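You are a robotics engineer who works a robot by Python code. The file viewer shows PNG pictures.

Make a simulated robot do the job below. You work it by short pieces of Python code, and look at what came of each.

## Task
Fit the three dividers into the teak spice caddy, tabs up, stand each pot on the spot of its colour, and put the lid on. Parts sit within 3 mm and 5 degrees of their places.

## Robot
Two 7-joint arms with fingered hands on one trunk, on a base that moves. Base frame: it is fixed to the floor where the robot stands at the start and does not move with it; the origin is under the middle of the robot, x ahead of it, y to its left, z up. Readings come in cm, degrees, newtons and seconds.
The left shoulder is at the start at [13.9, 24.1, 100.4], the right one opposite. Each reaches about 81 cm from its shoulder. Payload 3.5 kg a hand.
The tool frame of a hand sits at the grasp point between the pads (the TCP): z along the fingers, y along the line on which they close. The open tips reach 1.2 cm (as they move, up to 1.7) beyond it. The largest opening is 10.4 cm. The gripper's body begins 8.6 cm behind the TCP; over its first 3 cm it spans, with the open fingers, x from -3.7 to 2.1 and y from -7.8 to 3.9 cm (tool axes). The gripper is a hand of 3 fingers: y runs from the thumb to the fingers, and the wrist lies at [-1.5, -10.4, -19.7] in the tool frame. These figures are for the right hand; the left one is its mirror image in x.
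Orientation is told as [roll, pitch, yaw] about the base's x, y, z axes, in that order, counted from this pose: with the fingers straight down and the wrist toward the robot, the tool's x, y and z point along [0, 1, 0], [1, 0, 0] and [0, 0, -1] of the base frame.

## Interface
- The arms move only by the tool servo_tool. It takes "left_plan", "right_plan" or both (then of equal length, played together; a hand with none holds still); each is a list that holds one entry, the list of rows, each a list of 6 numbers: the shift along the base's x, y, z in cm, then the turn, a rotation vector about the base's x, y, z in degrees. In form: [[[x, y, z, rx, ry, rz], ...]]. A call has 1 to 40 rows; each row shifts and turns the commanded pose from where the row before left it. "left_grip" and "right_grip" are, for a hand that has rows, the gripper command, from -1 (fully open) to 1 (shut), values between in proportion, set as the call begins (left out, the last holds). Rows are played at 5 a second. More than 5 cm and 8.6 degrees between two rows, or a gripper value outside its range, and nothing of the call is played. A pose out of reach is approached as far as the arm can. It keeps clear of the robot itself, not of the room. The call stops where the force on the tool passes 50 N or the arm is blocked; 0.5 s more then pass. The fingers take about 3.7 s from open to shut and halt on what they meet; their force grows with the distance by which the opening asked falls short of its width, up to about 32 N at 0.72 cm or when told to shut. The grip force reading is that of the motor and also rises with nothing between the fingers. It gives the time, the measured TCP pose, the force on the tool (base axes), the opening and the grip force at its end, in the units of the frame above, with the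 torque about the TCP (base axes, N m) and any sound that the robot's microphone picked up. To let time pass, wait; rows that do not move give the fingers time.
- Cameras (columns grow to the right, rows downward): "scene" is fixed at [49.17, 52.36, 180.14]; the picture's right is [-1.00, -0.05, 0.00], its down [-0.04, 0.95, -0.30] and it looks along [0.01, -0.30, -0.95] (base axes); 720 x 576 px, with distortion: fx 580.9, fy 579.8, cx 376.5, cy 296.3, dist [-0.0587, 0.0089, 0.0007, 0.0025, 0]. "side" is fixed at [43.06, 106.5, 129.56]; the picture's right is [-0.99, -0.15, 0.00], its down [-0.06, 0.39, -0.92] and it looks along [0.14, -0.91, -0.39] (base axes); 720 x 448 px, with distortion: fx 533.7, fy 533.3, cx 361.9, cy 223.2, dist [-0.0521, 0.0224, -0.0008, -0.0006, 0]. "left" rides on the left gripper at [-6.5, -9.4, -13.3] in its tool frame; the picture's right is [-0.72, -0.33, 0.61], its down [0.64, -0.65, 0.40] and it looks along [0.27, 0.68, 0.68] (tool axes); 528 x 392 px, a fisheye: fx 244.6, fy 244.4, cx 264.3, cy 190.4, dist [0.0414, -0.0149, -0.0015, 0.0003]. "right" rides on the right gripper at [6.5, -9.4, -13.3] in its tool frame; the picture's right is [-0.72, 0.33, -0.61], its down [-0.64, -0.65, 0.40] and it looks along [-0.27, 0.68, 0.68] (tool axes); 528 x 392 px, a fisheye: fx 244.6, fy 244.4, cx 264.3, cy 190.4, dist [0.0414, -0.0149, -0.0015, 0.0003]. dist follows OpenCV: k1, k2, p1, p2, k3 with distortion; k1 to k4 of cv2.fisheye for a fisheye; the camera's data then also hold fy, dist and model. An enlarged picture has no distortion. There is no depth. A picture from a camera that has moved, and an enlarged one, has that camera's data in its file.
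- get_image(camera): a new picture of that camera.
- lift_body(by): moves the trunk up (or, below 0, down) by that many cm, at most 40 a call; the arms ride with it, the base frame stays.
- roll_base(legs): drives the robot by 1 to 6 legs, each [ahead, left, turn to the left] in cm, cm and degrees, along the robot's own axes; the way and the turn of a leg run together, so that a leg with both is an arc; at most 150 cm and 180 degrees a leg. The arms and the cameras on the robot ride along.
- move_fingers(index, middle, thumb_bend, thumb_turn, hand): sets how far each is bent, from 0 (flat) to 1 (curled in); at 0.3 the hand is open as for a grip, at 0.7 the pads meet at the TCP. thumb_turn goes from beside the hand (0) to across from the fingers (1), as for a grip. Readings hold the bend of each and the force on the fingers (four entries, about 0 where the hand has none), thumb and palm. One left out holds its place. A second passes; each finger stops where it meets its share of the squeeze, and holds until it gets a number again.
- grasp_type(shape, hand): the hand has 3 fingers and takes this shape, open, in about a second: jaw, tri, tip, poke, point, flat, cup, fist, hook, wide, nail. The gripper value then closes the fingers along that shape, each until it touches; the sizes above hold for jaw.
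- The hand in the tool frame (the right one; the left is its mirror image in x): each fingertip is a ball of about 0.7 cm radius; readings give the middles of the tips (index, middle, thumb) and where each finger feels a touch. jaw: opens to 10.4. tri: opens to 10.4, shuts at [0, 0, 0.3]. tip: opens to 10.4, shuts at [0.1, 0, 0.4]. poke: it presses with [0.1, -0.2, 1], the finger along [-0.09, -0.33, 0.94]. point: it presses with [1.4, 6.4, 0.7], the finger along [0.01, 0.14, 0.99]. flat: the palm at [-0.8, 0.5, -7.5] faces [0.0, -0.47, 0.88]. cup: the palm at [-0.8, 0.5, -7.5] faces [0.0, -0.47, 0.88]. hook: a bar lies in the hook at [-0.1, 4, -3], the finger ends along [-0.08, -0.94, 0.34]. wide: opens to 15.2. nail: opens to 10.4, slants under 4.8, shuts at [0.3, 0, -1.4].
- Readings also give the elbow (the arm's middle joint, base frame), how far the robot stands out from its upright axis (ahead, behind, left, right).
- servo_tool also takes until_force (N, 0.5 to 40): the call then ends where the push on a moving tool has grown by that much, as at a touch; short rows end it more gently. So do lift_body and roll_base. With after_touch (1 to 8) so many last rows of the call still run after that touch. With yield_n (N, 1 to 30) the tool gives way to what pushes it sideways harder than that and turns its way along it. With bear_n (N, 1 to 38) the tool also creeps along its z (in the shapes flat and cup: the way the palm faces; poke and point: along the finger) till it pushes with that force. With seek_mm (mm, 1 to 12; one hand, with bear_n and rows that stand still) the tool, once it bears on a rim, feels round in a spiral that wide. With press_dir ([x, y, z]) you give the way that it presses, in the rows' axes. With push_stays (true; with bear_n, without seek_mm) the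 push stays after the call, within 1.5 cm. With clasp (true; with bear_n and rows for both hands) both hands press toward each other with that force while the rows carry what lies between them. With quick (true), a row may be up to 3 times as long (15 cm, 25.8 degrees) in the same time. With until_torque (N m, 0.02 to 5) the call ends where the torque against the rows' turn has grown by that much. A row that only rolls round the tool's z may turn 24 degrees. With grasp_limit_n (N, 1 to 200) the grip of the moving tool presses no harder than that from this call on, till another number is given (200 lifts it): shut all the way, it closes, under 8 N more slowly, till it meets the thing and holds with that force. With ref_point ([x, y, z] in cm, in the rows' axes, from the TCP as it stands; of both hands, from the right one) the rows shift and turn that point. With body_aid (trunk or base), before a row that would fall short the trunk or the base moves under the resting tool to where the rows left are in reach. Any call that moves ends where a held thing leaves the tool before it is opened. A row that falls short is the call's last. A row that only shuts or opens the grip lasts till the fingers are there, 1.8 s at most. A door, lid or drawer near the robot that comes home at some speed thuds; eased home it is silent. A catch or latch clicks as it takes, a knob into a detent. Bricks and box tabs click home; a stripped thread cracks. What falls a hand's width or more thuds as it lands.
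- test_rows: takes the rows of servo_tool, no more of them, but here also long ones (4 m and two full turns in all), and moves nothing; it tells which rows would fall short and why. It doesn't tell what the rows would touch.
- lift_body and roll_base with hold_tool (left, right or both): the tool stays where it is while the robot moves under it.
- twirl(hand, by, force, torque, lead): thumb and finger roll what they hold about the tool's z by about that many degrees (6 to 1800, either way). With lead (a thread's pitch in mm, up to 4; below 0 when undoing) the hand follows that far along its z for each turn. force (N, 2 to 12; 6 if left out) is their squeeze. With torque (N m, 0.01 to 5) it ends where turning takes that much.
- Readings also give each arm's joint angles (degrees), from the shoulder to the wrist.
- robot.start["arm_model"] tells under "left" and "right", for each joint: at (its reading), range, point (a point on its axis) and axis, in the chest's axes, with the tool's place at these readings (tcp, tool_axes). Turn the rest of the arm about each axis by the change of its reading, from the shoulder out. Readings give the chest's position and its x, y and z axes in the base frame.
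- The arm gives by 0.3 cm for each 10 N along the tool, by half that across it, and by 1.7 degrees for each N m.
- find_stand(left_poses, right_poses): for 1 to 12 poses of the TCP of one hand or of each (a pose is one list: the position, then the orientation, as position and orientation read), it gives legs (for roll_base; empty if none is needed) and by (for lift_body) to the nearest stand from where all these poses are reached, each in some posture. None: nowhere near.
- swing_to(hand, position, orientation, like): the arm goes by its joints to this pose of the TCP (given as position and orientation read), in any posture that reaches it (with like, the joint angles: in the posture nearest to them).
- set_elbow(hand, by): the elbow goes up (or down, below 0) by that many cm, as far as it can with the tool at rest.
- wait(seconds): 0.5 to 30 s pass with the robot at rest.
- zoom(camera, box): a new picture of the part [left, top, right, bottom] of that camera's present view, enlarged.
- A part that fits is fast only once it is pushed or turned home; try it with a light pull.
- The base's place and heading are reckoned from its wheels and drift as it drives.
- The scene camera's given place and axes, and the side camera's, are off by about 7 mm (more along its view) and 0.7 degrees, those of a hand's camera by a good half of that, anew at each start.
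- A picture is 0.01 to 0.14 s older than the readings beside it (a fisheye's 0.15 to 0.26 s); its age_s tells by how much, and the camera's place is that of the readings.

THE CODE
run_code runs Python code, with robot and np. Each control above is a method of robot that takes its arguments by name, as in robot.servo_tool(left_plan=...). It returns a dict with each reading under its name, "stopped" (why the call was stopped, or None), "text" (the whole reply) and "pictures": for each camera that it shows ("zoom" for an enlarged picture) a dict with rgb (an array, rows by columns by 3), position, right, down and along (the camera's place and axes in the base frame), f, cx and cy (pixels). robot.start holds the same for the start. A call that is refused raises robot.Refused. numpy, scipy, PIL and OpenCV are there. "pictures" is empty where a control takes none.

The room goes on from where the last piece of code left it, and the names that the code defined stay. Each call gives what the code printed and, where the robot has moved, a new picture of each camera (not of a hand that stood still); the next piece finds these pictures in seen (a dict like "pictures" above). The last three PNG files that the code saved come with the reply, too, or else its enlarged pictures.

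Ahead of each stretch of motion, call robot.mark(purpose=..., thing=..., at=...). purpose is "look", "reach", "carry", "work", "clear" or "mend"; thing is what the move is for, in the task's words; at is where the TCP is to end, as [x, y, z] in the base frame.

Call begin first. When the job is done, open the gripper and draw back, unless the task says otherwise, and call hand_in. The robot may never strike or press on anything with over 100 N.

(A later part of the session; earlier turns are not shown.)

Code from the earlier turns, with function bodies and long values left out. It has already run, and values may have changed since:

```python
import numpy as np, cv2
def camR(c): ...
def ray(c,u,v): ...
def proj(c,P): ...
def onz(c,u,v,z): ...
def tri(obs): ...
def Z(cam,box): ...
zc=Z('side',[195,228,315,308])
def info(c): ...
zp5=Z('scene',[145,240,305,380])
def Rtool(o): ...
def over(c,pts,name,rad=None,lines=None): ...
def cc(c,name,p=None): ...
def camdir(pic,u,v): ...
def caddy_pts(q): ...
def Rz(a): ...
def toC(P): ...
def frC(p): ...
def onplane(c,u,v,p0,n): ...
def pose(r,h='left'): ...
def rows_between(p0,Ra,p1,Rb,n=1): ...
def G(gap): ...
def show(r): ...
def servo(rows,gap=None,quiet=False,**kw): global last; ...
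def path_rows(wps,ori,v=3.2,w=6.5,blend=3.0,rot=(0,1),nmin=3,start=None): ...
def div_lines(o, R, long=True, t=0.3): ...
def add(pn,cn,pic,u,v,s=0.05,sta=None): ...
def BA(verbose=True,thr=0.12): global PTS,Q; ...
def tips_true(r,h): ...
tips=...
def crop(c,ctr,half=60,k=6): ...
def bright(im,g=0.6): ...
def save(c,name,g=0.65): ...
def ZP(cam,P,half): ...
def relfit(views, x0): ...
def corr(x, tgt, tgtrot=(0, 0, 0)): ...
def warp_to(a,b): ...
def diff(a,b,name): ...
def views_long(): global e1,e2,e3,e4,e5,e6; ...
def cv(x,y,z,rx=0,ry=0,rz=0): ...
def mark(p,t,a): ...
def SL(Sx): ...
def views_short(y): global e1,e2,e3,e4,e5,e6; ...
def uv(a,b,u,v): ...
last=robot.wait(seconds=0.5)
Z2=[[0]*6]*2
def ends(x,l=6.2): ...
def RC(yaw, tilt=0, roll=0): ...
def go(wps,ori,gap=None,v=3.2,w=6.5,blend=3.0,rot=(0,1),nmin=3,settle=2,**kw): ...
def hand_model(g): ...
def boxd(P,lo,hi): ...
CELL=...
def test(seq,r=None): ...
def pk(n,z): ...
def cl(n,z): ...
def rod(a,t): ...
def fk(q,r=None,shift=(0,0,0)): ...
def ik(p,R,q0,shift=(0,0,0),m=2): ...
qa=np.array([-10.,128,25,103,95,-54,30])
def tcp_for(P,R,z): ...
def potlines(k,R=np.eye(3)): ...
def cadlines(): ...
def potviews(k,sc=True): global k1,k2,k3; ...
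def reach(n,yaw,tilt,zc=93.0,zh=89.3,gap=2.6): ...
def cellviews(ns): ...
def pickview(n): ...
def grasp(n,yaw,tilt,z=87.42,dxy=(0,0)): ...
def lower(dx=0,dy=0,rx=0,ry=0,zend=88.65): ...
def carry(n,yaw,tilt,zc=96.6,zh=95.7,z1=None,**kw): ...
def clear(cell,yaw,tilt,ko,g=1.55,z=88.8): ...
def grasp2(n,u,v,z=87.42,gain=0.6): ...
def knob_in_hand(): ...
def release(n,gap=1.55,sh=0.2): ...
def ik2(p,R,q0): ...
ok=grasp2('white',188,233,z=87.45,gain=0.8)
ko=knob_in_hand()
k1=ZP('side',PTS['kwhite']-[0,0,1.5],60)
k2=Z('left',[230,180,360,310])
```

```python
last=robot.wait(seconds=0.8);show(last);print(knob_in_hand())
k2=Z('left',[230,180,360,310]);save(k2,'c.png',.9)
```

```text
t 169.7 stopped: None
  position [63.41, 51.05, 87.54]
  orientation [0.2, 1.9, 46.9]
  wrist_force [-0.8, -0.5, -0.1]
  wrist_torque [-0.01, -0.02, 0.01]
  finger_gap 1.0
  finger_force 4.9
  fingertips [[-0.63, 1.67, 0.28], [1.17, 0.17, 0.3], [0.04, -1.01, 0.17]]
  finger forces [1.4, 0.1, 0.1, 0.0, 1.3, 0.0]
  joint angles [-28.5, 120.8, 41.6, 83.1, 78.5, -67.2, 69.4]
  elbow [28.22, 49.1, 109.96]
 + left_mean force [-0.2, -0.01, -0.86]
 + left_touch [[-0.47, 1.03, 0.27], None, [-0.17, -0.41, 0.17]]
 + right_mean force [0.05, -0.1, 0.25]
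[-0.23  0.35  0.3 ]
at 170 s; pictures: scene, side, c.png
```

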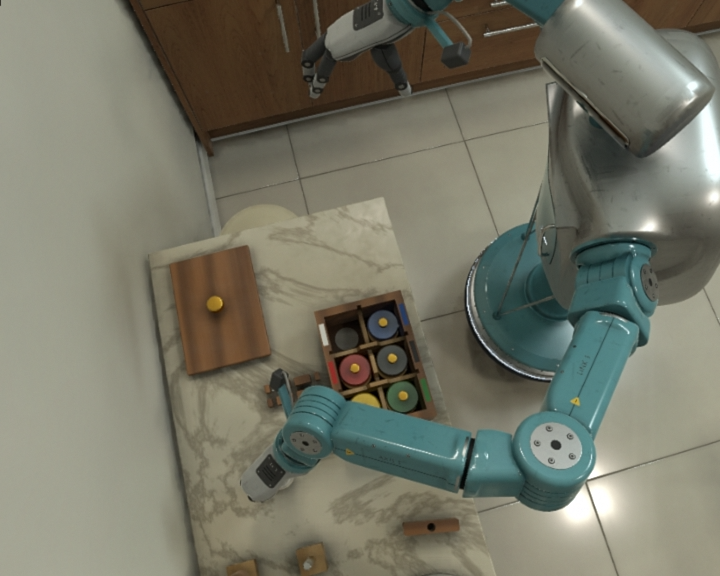

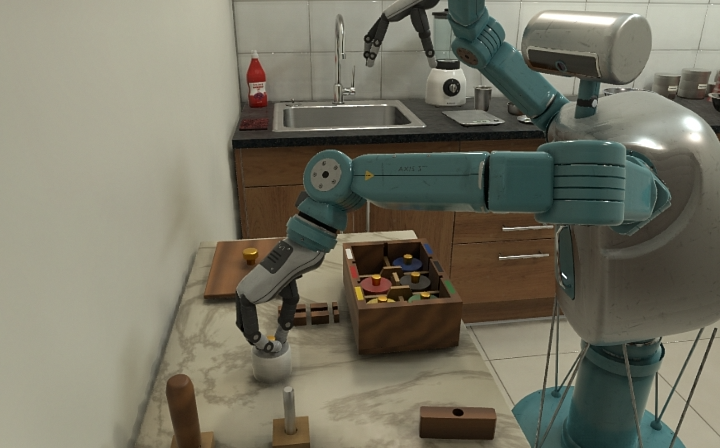

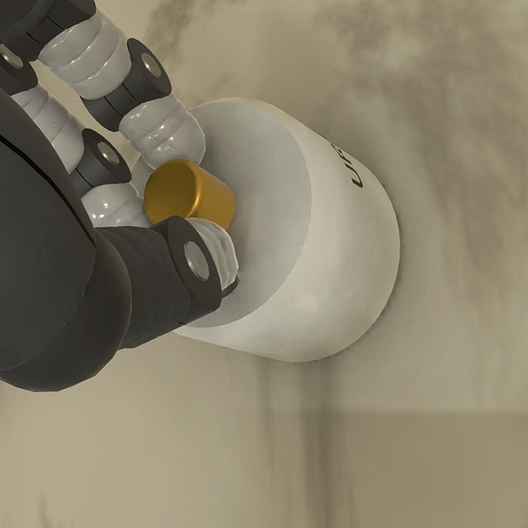

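```python
p,R=pose(last);d=(R@np.array([-0.42,0.42,0]))*[1,1,0]
mark('mend','white pot',p+d)
servo([[0]*6]*3+[np.r_[d/2,0,0,0]]*2+Z2,gap=2.8)
k2v=Z('left',[230,180,360,310]);p,R=pose(last);k=p+R@np.array([0.15,-0.1,0]);k[2]=87.66
over(cc(k2v,'left'),tips(last,'left'),'c.png',.7,potlines(k))
```

```text
t 172.1 stopped: None
  position [63.92, 51.25, 87.44]
  orientation [0.2, 1.9, 46.9]
  wrist_force [0.1, 0.5, 0.5]
  wrist_torque [0.0, -0.01, 0.0]
  finger_gap 2.89
  finger_force 0.1
  fingertips [[-0.56, 2.07, 0.41], [1.12, 2.08, 0.41], [-0.04, -2.11, 0.27]]
  finger forces [0.1, 0.1, 0.0, 0.0, 0.0, 0.1]
  joint angles [-29.5, 121.9, 41.9, 81.4, 79.2, -66.7, 68.9]
  elbow [28.72, 48.68, 110.15]
 + left_mean force [0.37, -0.22, 0.01]
 + right_mean force [-0.29, -0.31, -0.11]
 + left joints allow a turn about the tool's z of [90.0, -60.0]
at 172 s; pictures: scene, left, side, c.png
```

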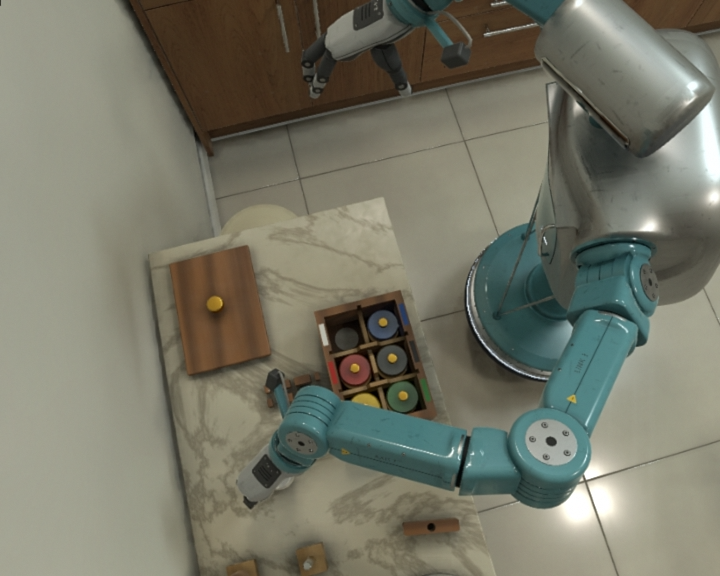

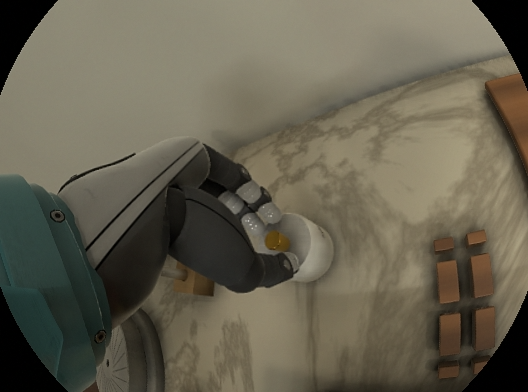

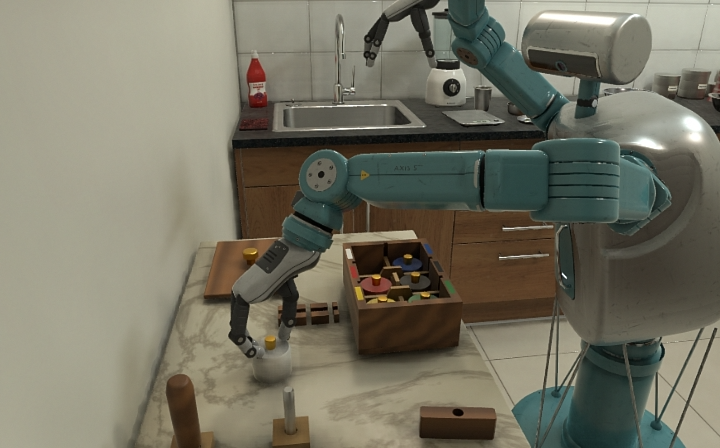

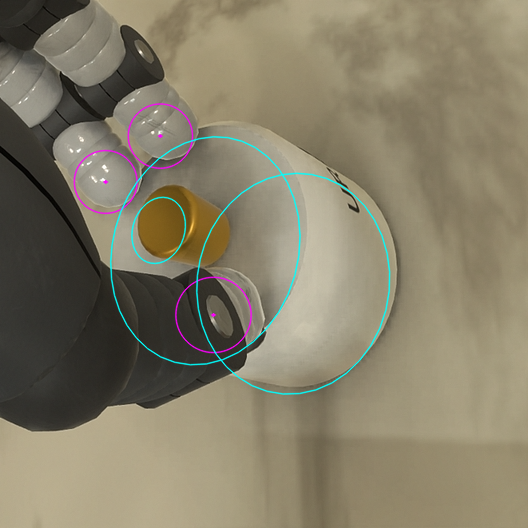

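```python
servo([[0,0,0.06,0,0,0]]+[[0]*6]*5,gap=0,grasp_limit_n=8)
ko=knob_in_hand();print(ko)
print([(y,clear(CELL['white'],y,2,ko)) for y in range(60,85,4)])
k2=Z('left',[230,180,360,310]);save(k2,'c.png',.9)
```

```text
t 174.7 stopped: None
  position [63.96, 51.27, 87.49]
  orientation [0.0, 2.0, 46.7]
  wrist_force [-0.4, -0.4, 0.1]
  wrist_torque [-0.02, -0.02, -0.04]
  finger_gap 0.73
  finger_force 5.6
  fingertips [[-0.61, 0.97, 0.35], [1.07, 0.67, 0.4], [0.01, -1.44, 0.31]]
  finger forces [3.1, 2.6, 0.0, 0.0, 4.8, 0.0]
  joint angles [-29.5, 122.0, 41.9, 81.2, 79.3, -66.7, 68.8]
  elbow [28.72, 48.68, 110.15]
 + left_mean force [0.07, -0.44, 0.05]
 + left_touch [[-0.33, 0.52, 0.39], [0.58, 0.41, 0.35], [0.06, -0.8, 0.25]]
 + right_mean force [0.09, 0.08, 0.0]
 + left joints allow a turn about the tool's z of [90.0, -60.0]
[ 0.05 -0.16  0.3 ]
[(60, (-0.04, 0.86)), (64, (0.12, 0.73)), (68, (0.16, 0.61)), (72, (0.16, 0.51)), (76, (0.16, 0.35)), (80, (0.13, 0.23)), (84, (0.12, 0.1))]
at 175 s; pictures: scene, left, side, c.png
```

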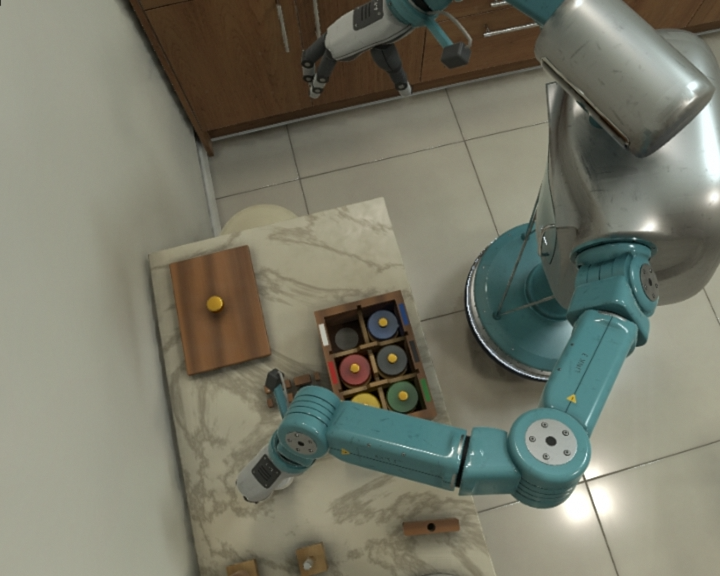

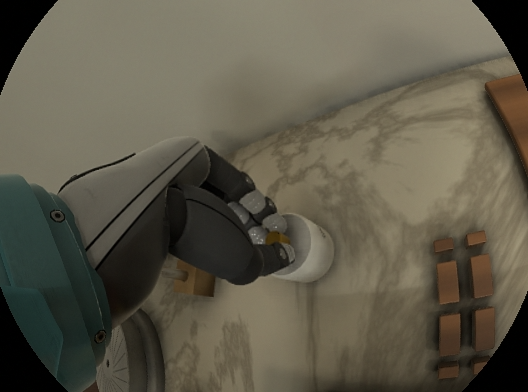

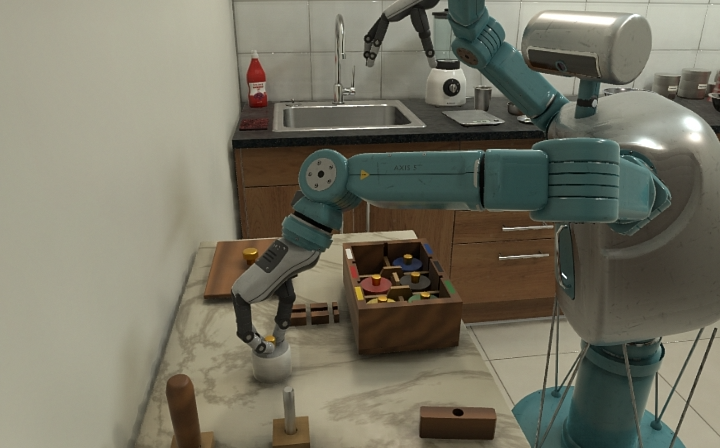

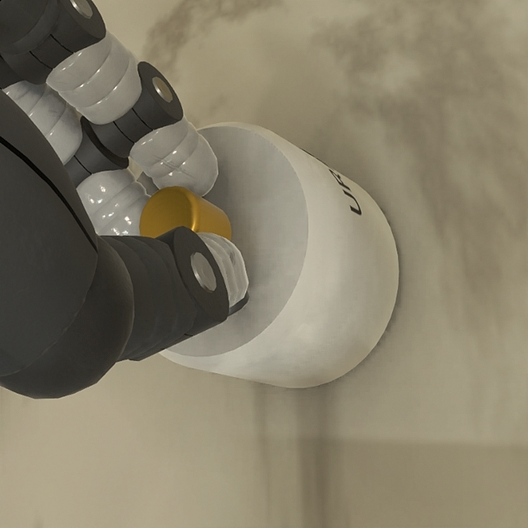

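```python
q,e=ik2(cl('white',96.5),RC(68,2),np.array(last['left_joint angles']));P=fk(q)[2];print(q,e,P[5],P[6])
if P[5][1]>14.5:
    KO=np.array([0.08,-0.16,0.3]);carry('white',68,2,z1=95.5)
```

```text
[ -20.03  146.     52.73  101.72  104.08 -105.01  133.92] 0.042232934995073294 [ 51.43  19.05 116.6 ] [ 51.73  22.18 112.09]
t 178.2 stopped: None
  position [53.85, 28.44, 95.83]
  orientation [0.4, 1.9, 84.8]
  wrist_force [-0.6, -0.3, -0.4]
  wrist_torque [0.04, 0.01, 0.02]
  finger_gap 0.72
  finger_force 8.6
  fingertips [[-0.61, 0.97, 0.35], [1.04, 0.62, 0.46], [-0.18, -1.35, 0.26]]
  finger forces [4.2, 2.5, 0.1, 0.0, 6.3, 0.0]
  joint angles [-20.2, 146.6, 51.4, 101.9, 104.3, -103.8, 134.2]
  elbow [32.14, 38.55, 119.65]
 + left_mean force [0.01, 0.11, -1.09]
 + left_touch [[-0.42, 0.63, 0.43], [0.72, 0.45, 0.48], [0.02, -0.74, 0.19]]
 + right_mean force [0.07, 0.21, 0.71]
 + left joints allow a turn about the tool's z of [230.0, -10.0]
target [53.92 28.73 95.7 ]
at 178 s; pictures: scene, left, side, a.png, b.png, c.png
```

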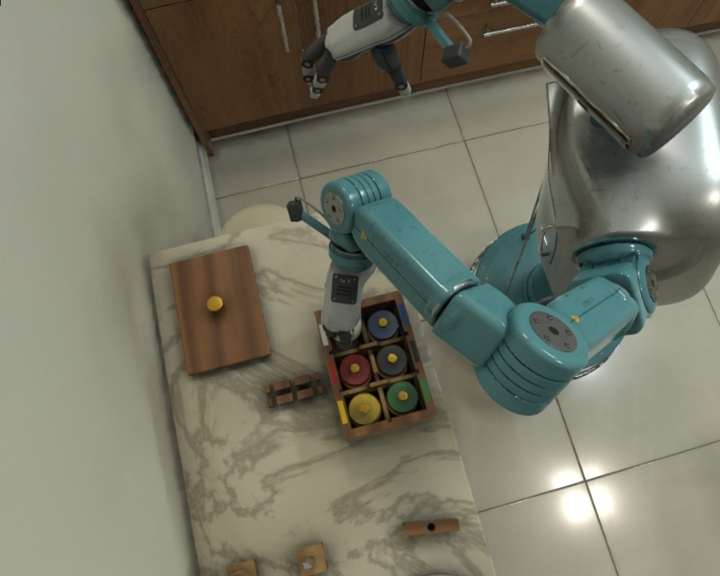

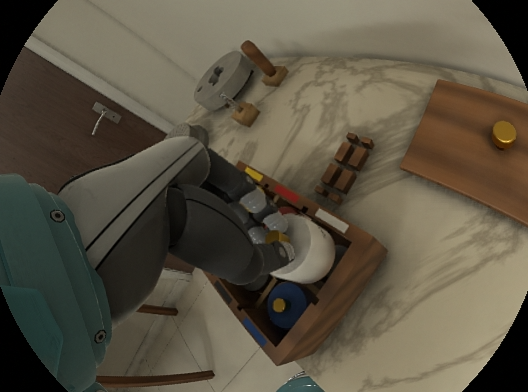

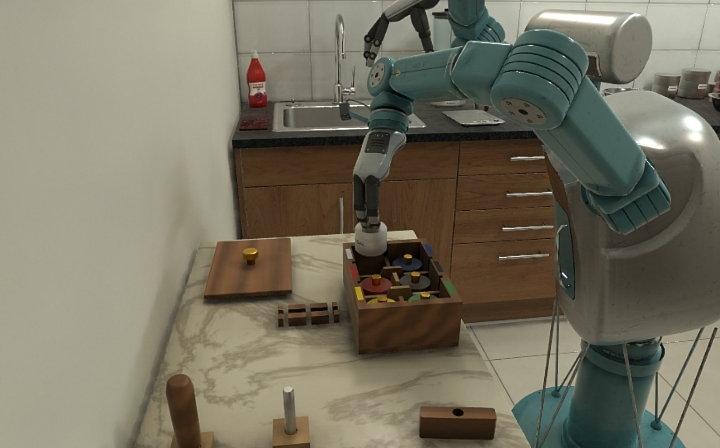

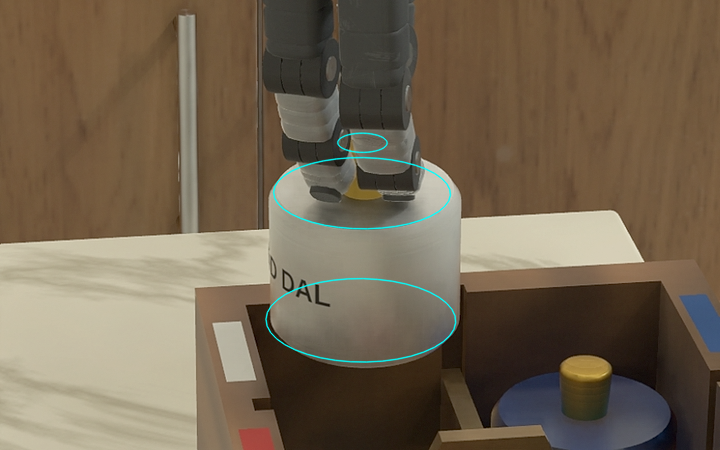

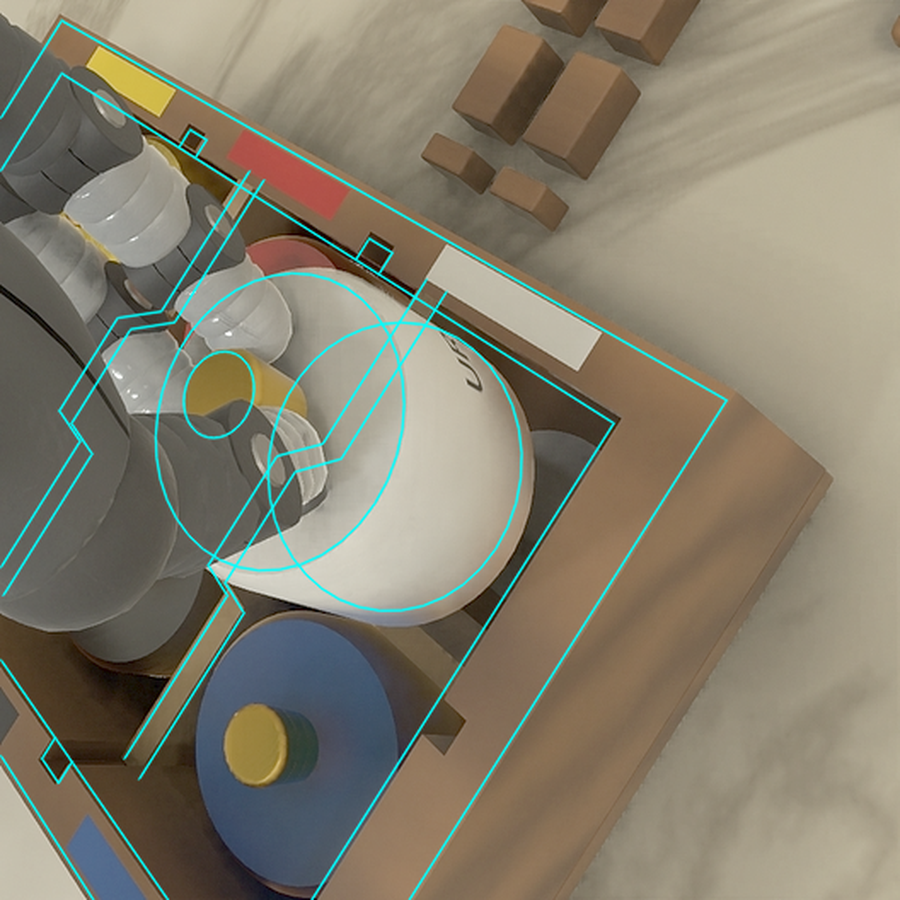

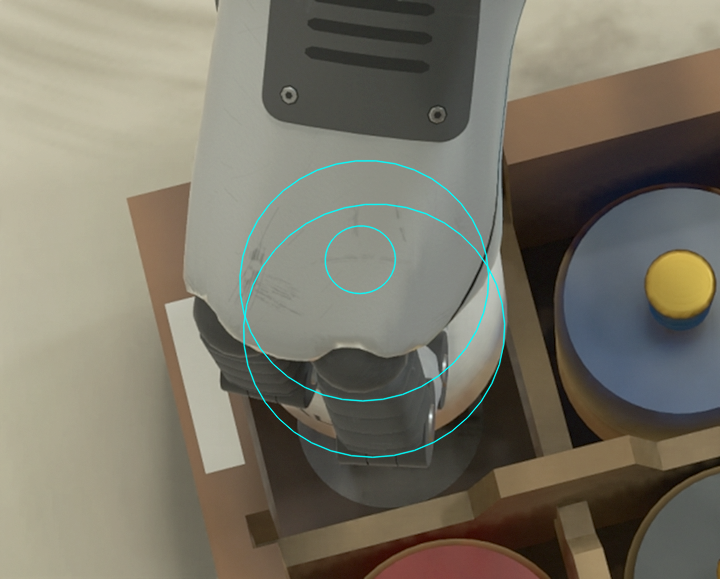

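```python
servo([cv(.07,.1,-.03),cv(.05,.07,-.25),cv(0,0,-.45),cv(0,0,-.45),cv(0,0,-.35)]+Z2,until_force=3)
print(toC(last['left_position']));potviews(cl('white',pose(last)[0][2]+0.1))
```

```text
t 179.8 stopped: None
  position [54.0, 28.86, 94.35]
  orientation [0.4, 1.9, 84.8]
  wrist_force [0.3, -0.1, -0.1]
  wrist_torque [-0.02, -0.02, 0.0]
  finger_gap 0.85
  finger_force 8.1
  fingertips [[-0.7, 0.93, 0.29], [1.04, 0.62, 0.46], [-0.01, -1.3, 0.23]]
  finger forces [5.1, 2.8, 0.1, 0.0, 6.5, 0.1]
  joint angles [-21.3, 146.1, 50.4, 103.2, 103.2, -102.1, 135.2]
  elbow [32.37, 39.0, 119.26]
 + left_mean force [0.23, 0.2, -0.77]
 + left_touch [[-0.38, 0.47, 0.3], [0.76, 0.31, 0.31], [0.0, -0.83, 0.26]]
 + right_mean force [0.04, -0.21, 0.2]
 + left joints allow a turn about the tool's z of [240.0, -20.0]
[ 3.4  -6.1  94.35]
at 180 s; pictures: scene, left, side, a.png, b.png, c.png
```

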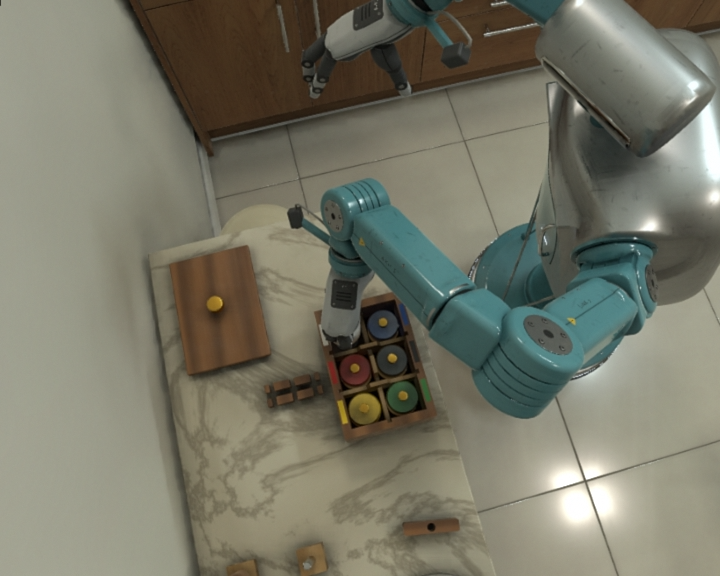

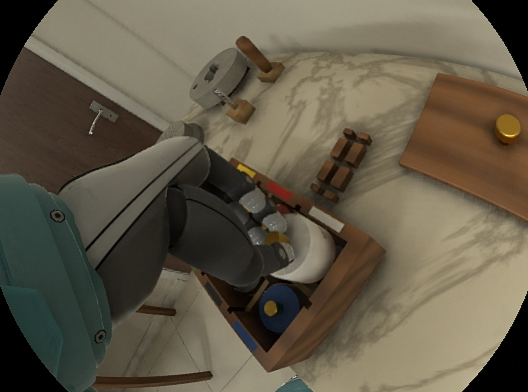

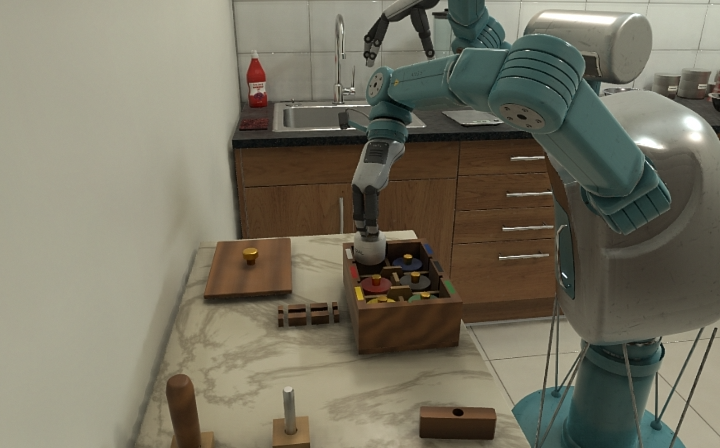

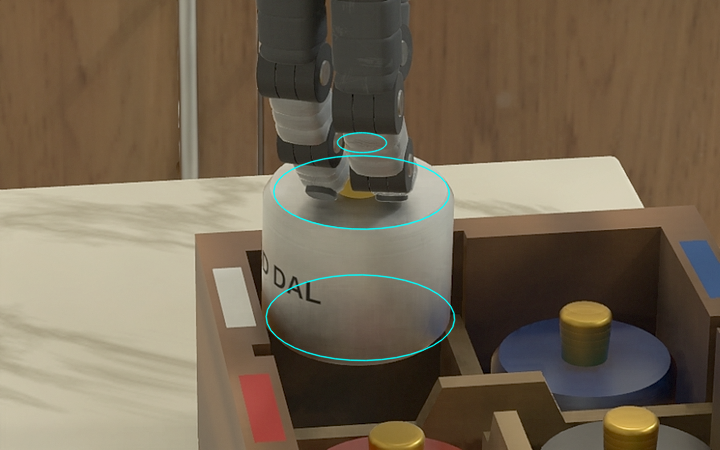

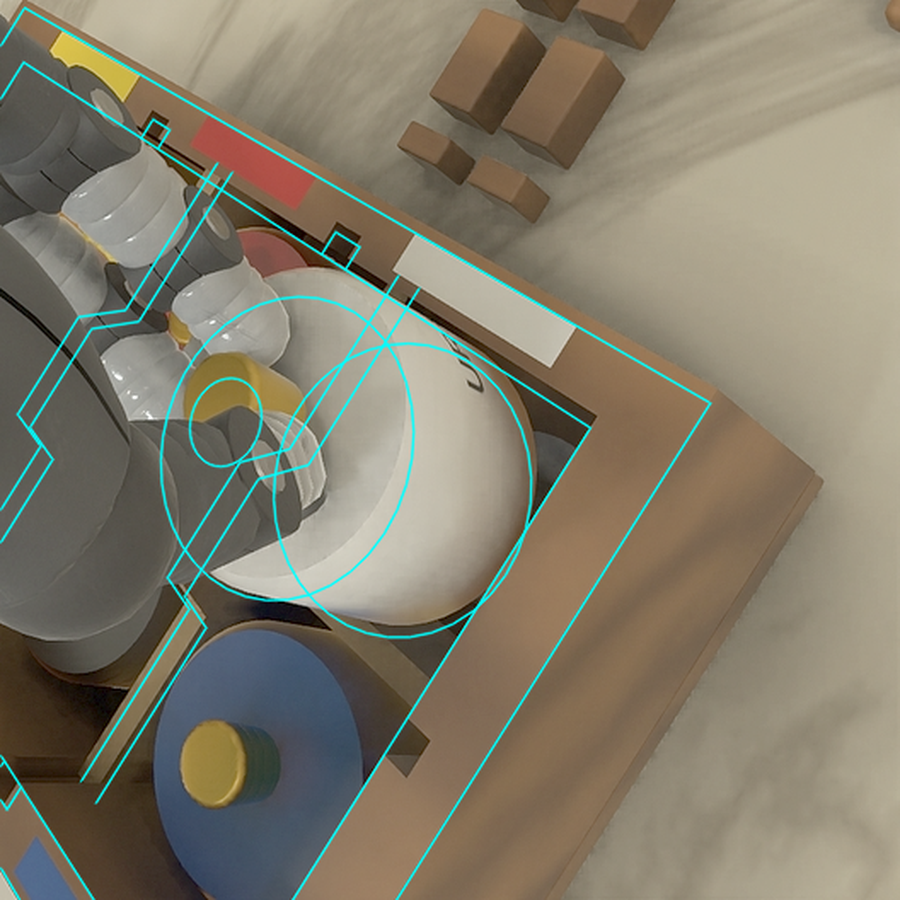

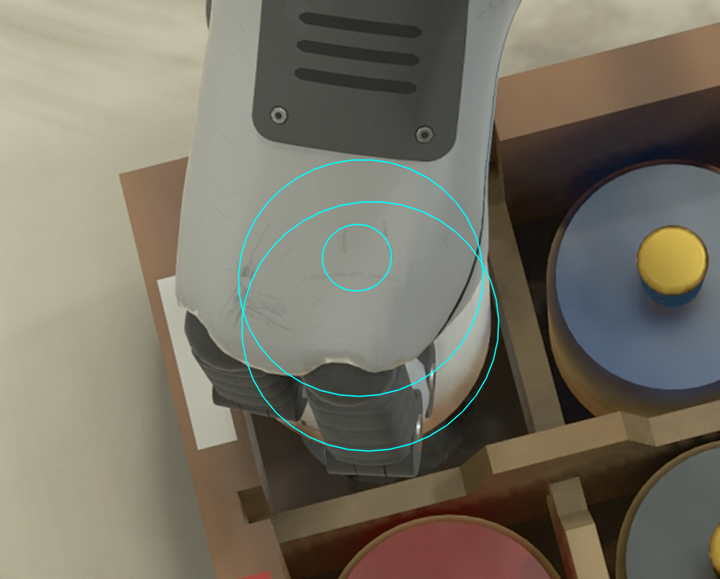

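```python
lower(-0.03,0.08,0,0,zend=88.85)
potviews(cl('white',88.92))
```

```text
t 183.7 stopped: stopped in row 16 (left hand): the force on the tool changed by as much as was asked; the commanded pose now lies on the row's line, as far along as the tool got
  position [54.08, 28.79, 88.74]
  orientation [0.4, 1.9, 84.8]
  wrist_force [0.0, -0.3, 1.4]
  wrist_torque [-0.01, -0.02, 0.0]
  finger_gap 0.89
  finger_force 8.3
  fingertips [[-0.7, 0.93, 0.29], [1.04, 0.62, 0.46], [0.06, -1.43, 0.3]]
  finger forces [5.1, 3.1, 0.1, 0.0, 7.0, 0.0]
  joint angles [-26.6, 145.6, 48.4, 107.3, 99.2, -97.0, 141.0]
  elbow [34.09, 39.33, 117.35]
 + left_touch [[-0.4, 0.5, 0.31], [0.77, 0.33, 0.33], [-0.01, -0.77, 0.15]]
 + left joints allow a turn about the tool's z of [260.0, -30.0]
 + stopped in row 16 (left hand) the force on the tool changed by as much as was asked; the commanded pose now lies on the row's line, as far along as the tool got
[ 3.46 -6.19 88.74]
at 184 s; pictures: scene, left, side, a.png, b.png, c.png
```

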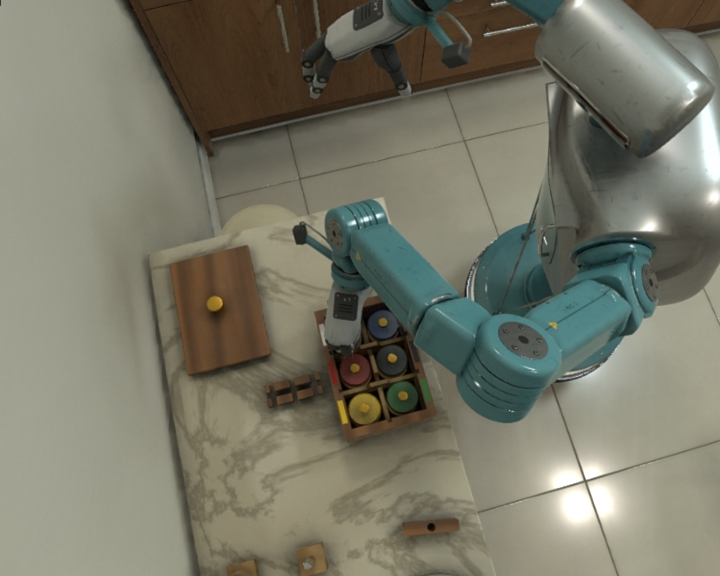

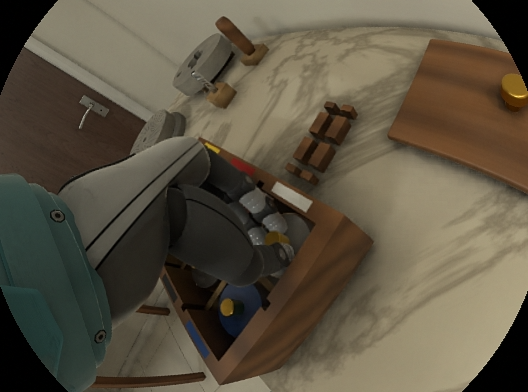

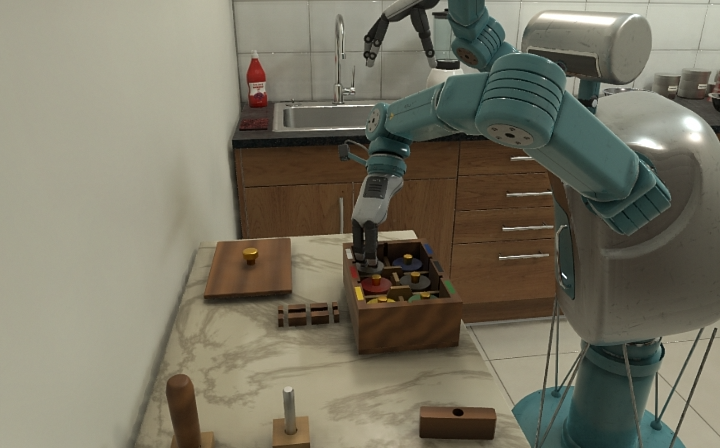

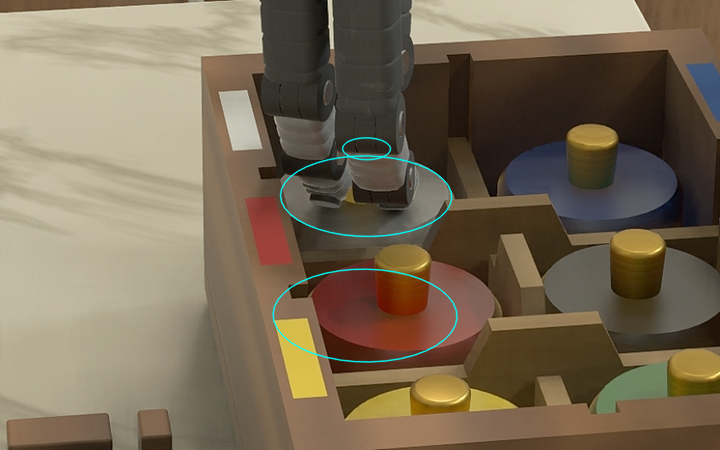

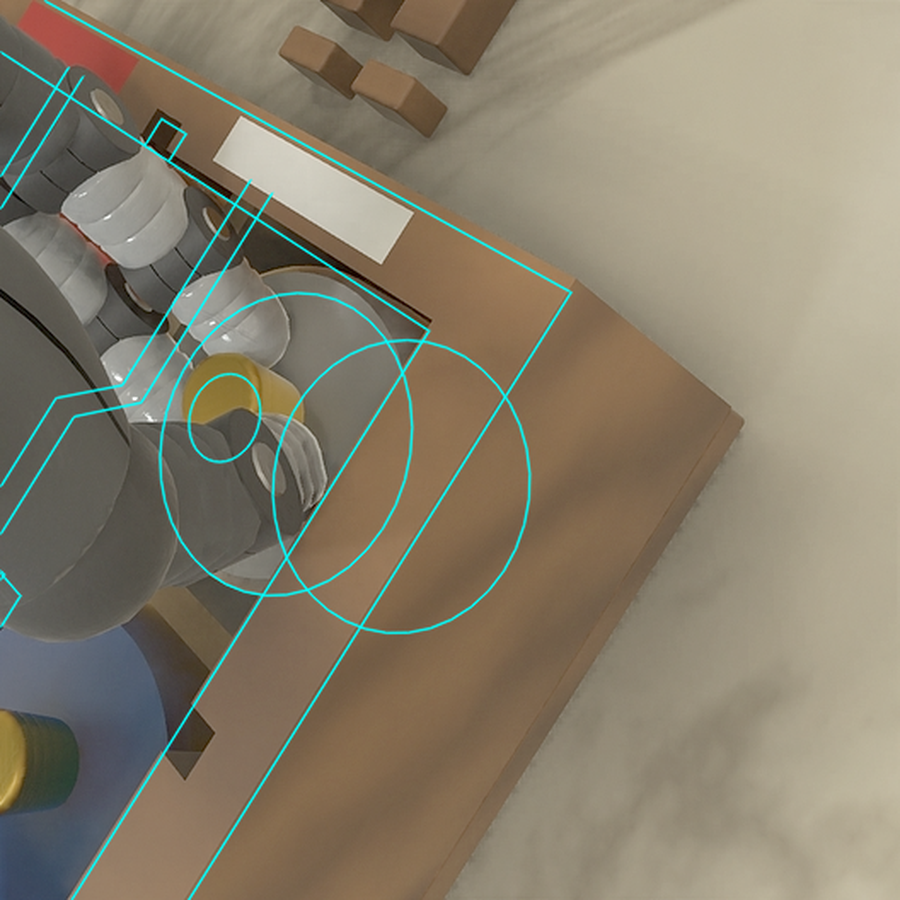

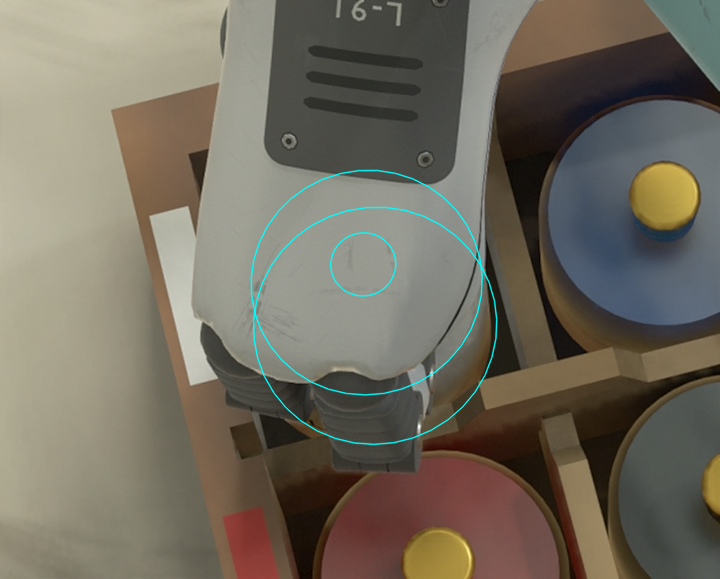

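```python
release('white',sh=0.12)
c=cc(zc,'side');k=PTS['klid'];n=k-c['position'];n[2]=0;n/=np.linalg.norm(n)
print('head dia',np.linalg.norm(onplane(c,290,135,k,n)-onplane(c,379,131,k,n)),'head bottom',onplane(c,336,178,k-1.3*n,n),'stem base',onplane(c,339,208,k-.75*n,n))
LC=[tri([(cc(zp5,'scene'),*a),(cc(zc,'side'),*b)])[0] for a,b in [((132,99),(148,76)),((458,21),(559,55)),((552,470),(569,346)),((207,557),(72,377))]]
print([toC(P) for P in LC],toC(k))
p=pose(last)[0]
for y,t in [(-30,-2),(-30,-4),(-20,-4)]:
    test([(p+[0,0,2],RC(68,2)),(pk('lid',88.5),RC(y,t)),(pk('lid',85.8),RC(y,t)),(pk('lid',90),RC(y,t)),(frC([0,0,95]),RC(y,t))])
for sh in [(3,0,0),(4,0,0),(5,0,0)]:
    print(sh,[(y,round(float(ik(pk('lid',91),RC(y,-1.5),qa+[0,0,0,0,0,0,y],sh)[1]),1)) for y in range(-50,21,10)])
print(robot.find_stand(left_poses=[[float(v) for v in pk('lid',z)]+[0,-1.5,0] for z in(85.8,92)]+[[49,33.7,93.5,0,-1.5,0]])['text'])
```

```text
t 186.2 stopped: None
  position [54.24, 29.02, 90.93]
  orientation [0.5, 2.0, 84.5]
  wrist_force [0.0, 0.5, -0.8]
  wrist_torque [0.02, -0.02, 0.0]
  finger_gap 1.75
  finger_force 0.0
  fingertips [[-0.56, 1.42, 0.27], [1.14, 1.54, 0.37], [-0.06, -1.43, 0.19]]
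  finger forces [0.1, 0.0, 0.0, 0.1, 0.1, 0.0]
  joint angles [-26.6, 143.9, 52.5, 105.9, 99.0, -101.6, 139.0]
  elbow [33.74, 40.17, 116.74]
 + left joints allow a turn about the tool's z of [250.0, -30.0]
head dia 2.835168426489415 head bottom [76.08 25.14 85.04] stem base [76.28 24.63 83.66]
[array([ 30.76, -27.71,  83.62]), array([ 16.27, -27.75,  83.56]), array([16.26, -6.94, 83.55]), array([30.71, -6.96, 83.59])] [ 23.53 -17.32  86.05]
every row is in reach
every row is in reach
every row is in reach
(3, 0, 0) [(-50, 0.0), (-40, 0.0), (-30, 0.0), (-20, 0.0), (-10, 0.0), (0, 0.5), (10, 1.4), (20, 2.4)]
(4, 0, 0) [(-50, 0.0), (-40, 0.0), (-30, 0.0), (-20, 0.0), (-10, 0.0), (0, 0.0), (10, 0.9), (20, 2.0)]
(5, 0, 0) [(-50, 0.0), (-40, 0.0), (-30, 0.0), (-20, 0.0), (-10, 0.0), (0, 0.0), (10, 0.5), (20, 1.5)]
legs: [[7.5, 0.0, 0.0]]
by: 0.0
at 186 s; pictures: scene, left, side
```

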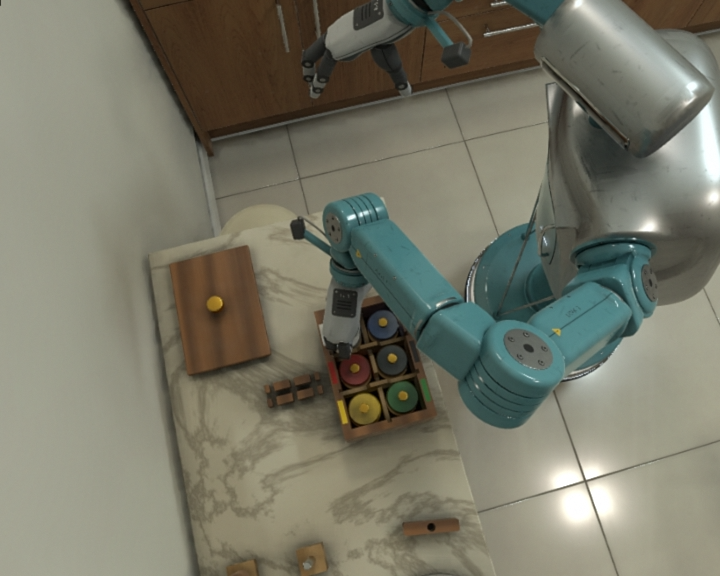

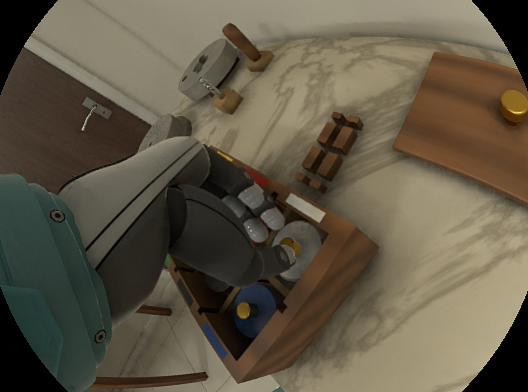

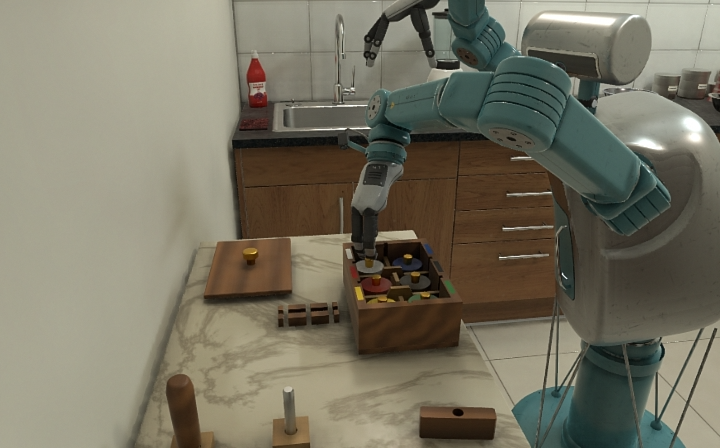

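```python
KO=np.array([0.15,-0.05,0.3]);R=RC(-30,-3);tg=tcp_for(PTS['klid'],R,87.8);p=pose(last)[0]
rows=list(path_rows([[p[0],p[1],93],[tg[0]-1.0,tg[1]+0.2,90.5],tg],R,v=3,w=8,blend=1.5,rot=(0.04,0.85)))+Z2
t=robot.test_rows(left_plan=[[[float(v) for v in r] for r in rows]]);print(t['text'])
if 'every row is in reach' in t['text']:
    mark('reach','lid',[tg[0],tg[1],85.7]);servo(rows,gap=4.3);print(tg)
    cellviews(list(CELL))
    def lidknob(k):
        a=np.linspace(0,2*np.pi,40);c=lambda r,z:np.array(k)+np.c_[r*np.cos(a),r*np.sin(a),z+0*a]
        return [c(1.3,0),c(1.38,-1.0)]
    k1=ZP('side',PTS['klid'],55);over(cc(k1,'side'),tips(last,'left'),'a.png',.7,lidknob(PTS['klid']))
    k2v=Z('left',[230,170,380,320]);over(cc(k2v,'left'),tips(last,'left'),'b.png',.7,lidknob(PTS['klid']))
```

```text
every row is in reach
left fingertips at the last pose, as now bent (base frame): [[77.5, 22.9, 87.4], [78.0, 24.6, 87.3], [74.8, 24.2, 87.4]]
t 191.0 stopped: None
  position [76.07, 23.8, 87.49]
  orientation [-0.3, -2.8, -12.8]
  wrist_force [0.3, 0.5, -0.1]
  wrist_torque [0.0, 0.02, 0.01]
  finger_gap 4.36
  finger_force 0.1
  fingertips [[-0.63, 2.84, 0.35], [1.12, 2.87, 0.42], [-0.04, -2.92, 0.17]]
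  finger forces [0.1, 0.1, 0.0, 0.0, 0.1, 0.0]
  joint angles [-52.6, 146.3, 68.8, 64.9, 95.6, -48.3, 20.3]
  elbow [39.7, 38.48, 107.46]
 + left_mean force [0.1, -0.02, 0.0]
 + right_mean force [0.1, -0.4, 0.26]
 + left joints allow a turn about the tool's z of [20.0, -20.0]
[76.51 23.76 87.8 ]
at 191 s; pictures: scene, left, side, c.png, a.png, b.png
```

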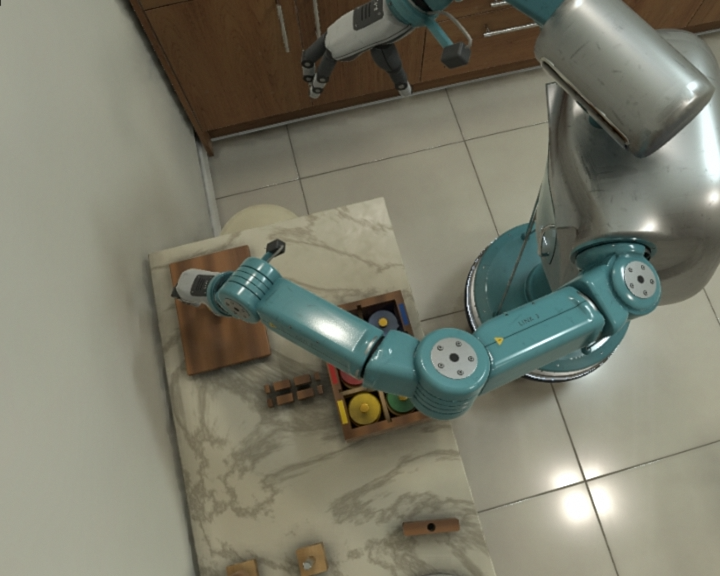

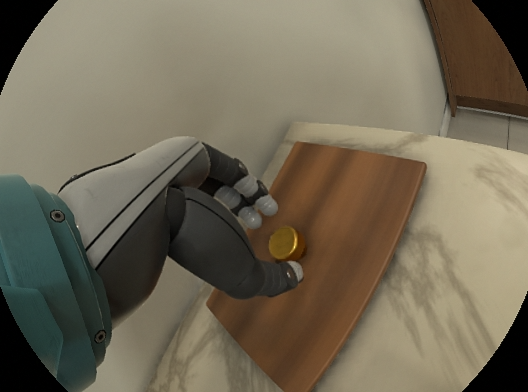

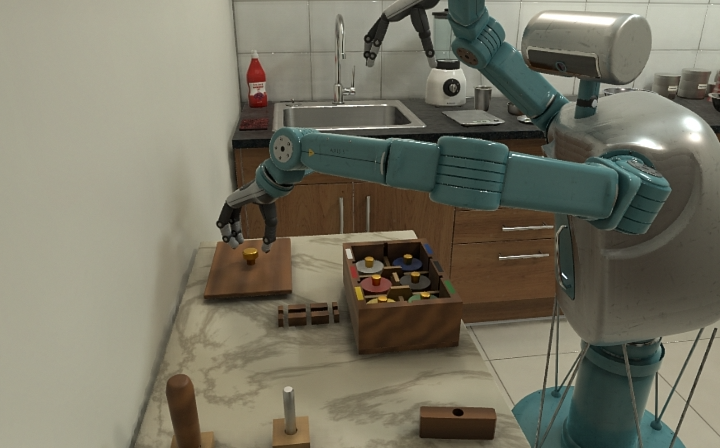

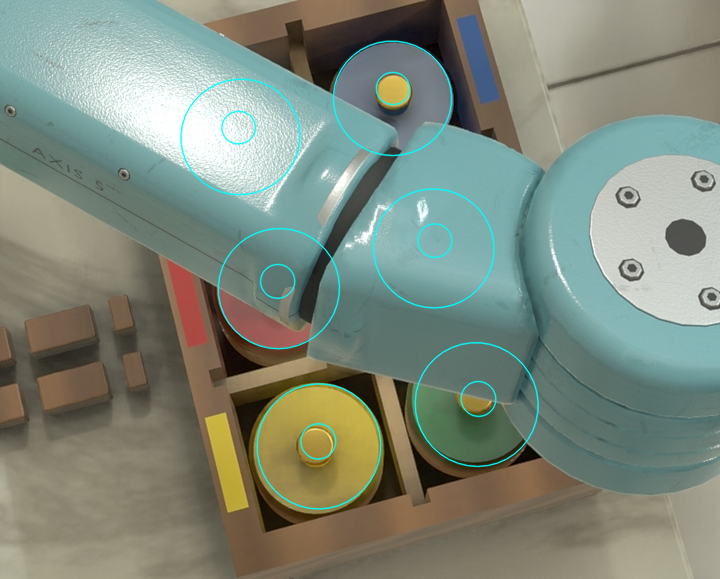

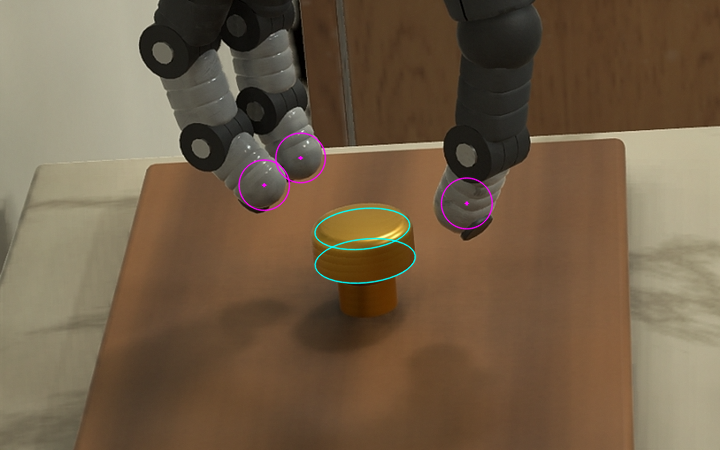

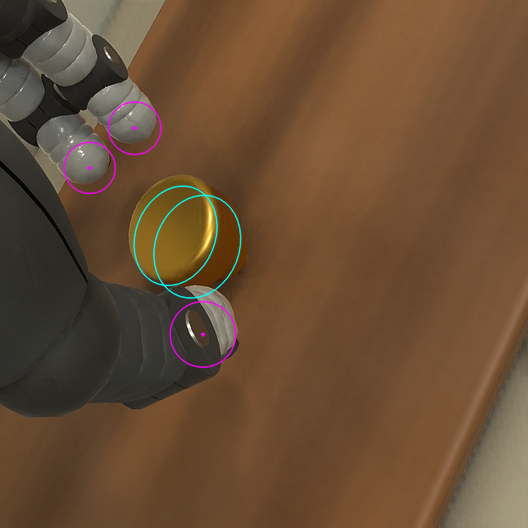

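```python
Lp=[]
for n in CELL: Lp+=potlines(cl(n,88.92))[:2]
k=Z('side',[345,240,460,312]);over(cc(dict(k,rgb=bright(k['rgb'],.75)),'side'),[],'a.png',None,Lp+cadlines())
k=ZP('right',cl('white',88),20);over(cc(dict(k,rgb=bright(k['rgb'],.75)),'right'),[],'b.png',None,Lp+cadlines())
d=np.array([0.33,-0.03,-1.75]);rows=[np.r_[d*f,0,0,0].tolist() for f in(.3,.45,.25)]
print(robot.test_rows(left_plan=[rows+[[0,0,2,0,0,0],[-3,1,3,0,0,0]]])['text'])
```

```text
every row is in reach
left fingertips at the last pose, as now bent (base frame): [[76.2, 23.6, 90.8], [76.7, 25.2, 90.7], [70.8, 25.4, 90.6]]
at 191 s; pictures: scene, side, a.png, b.png
```

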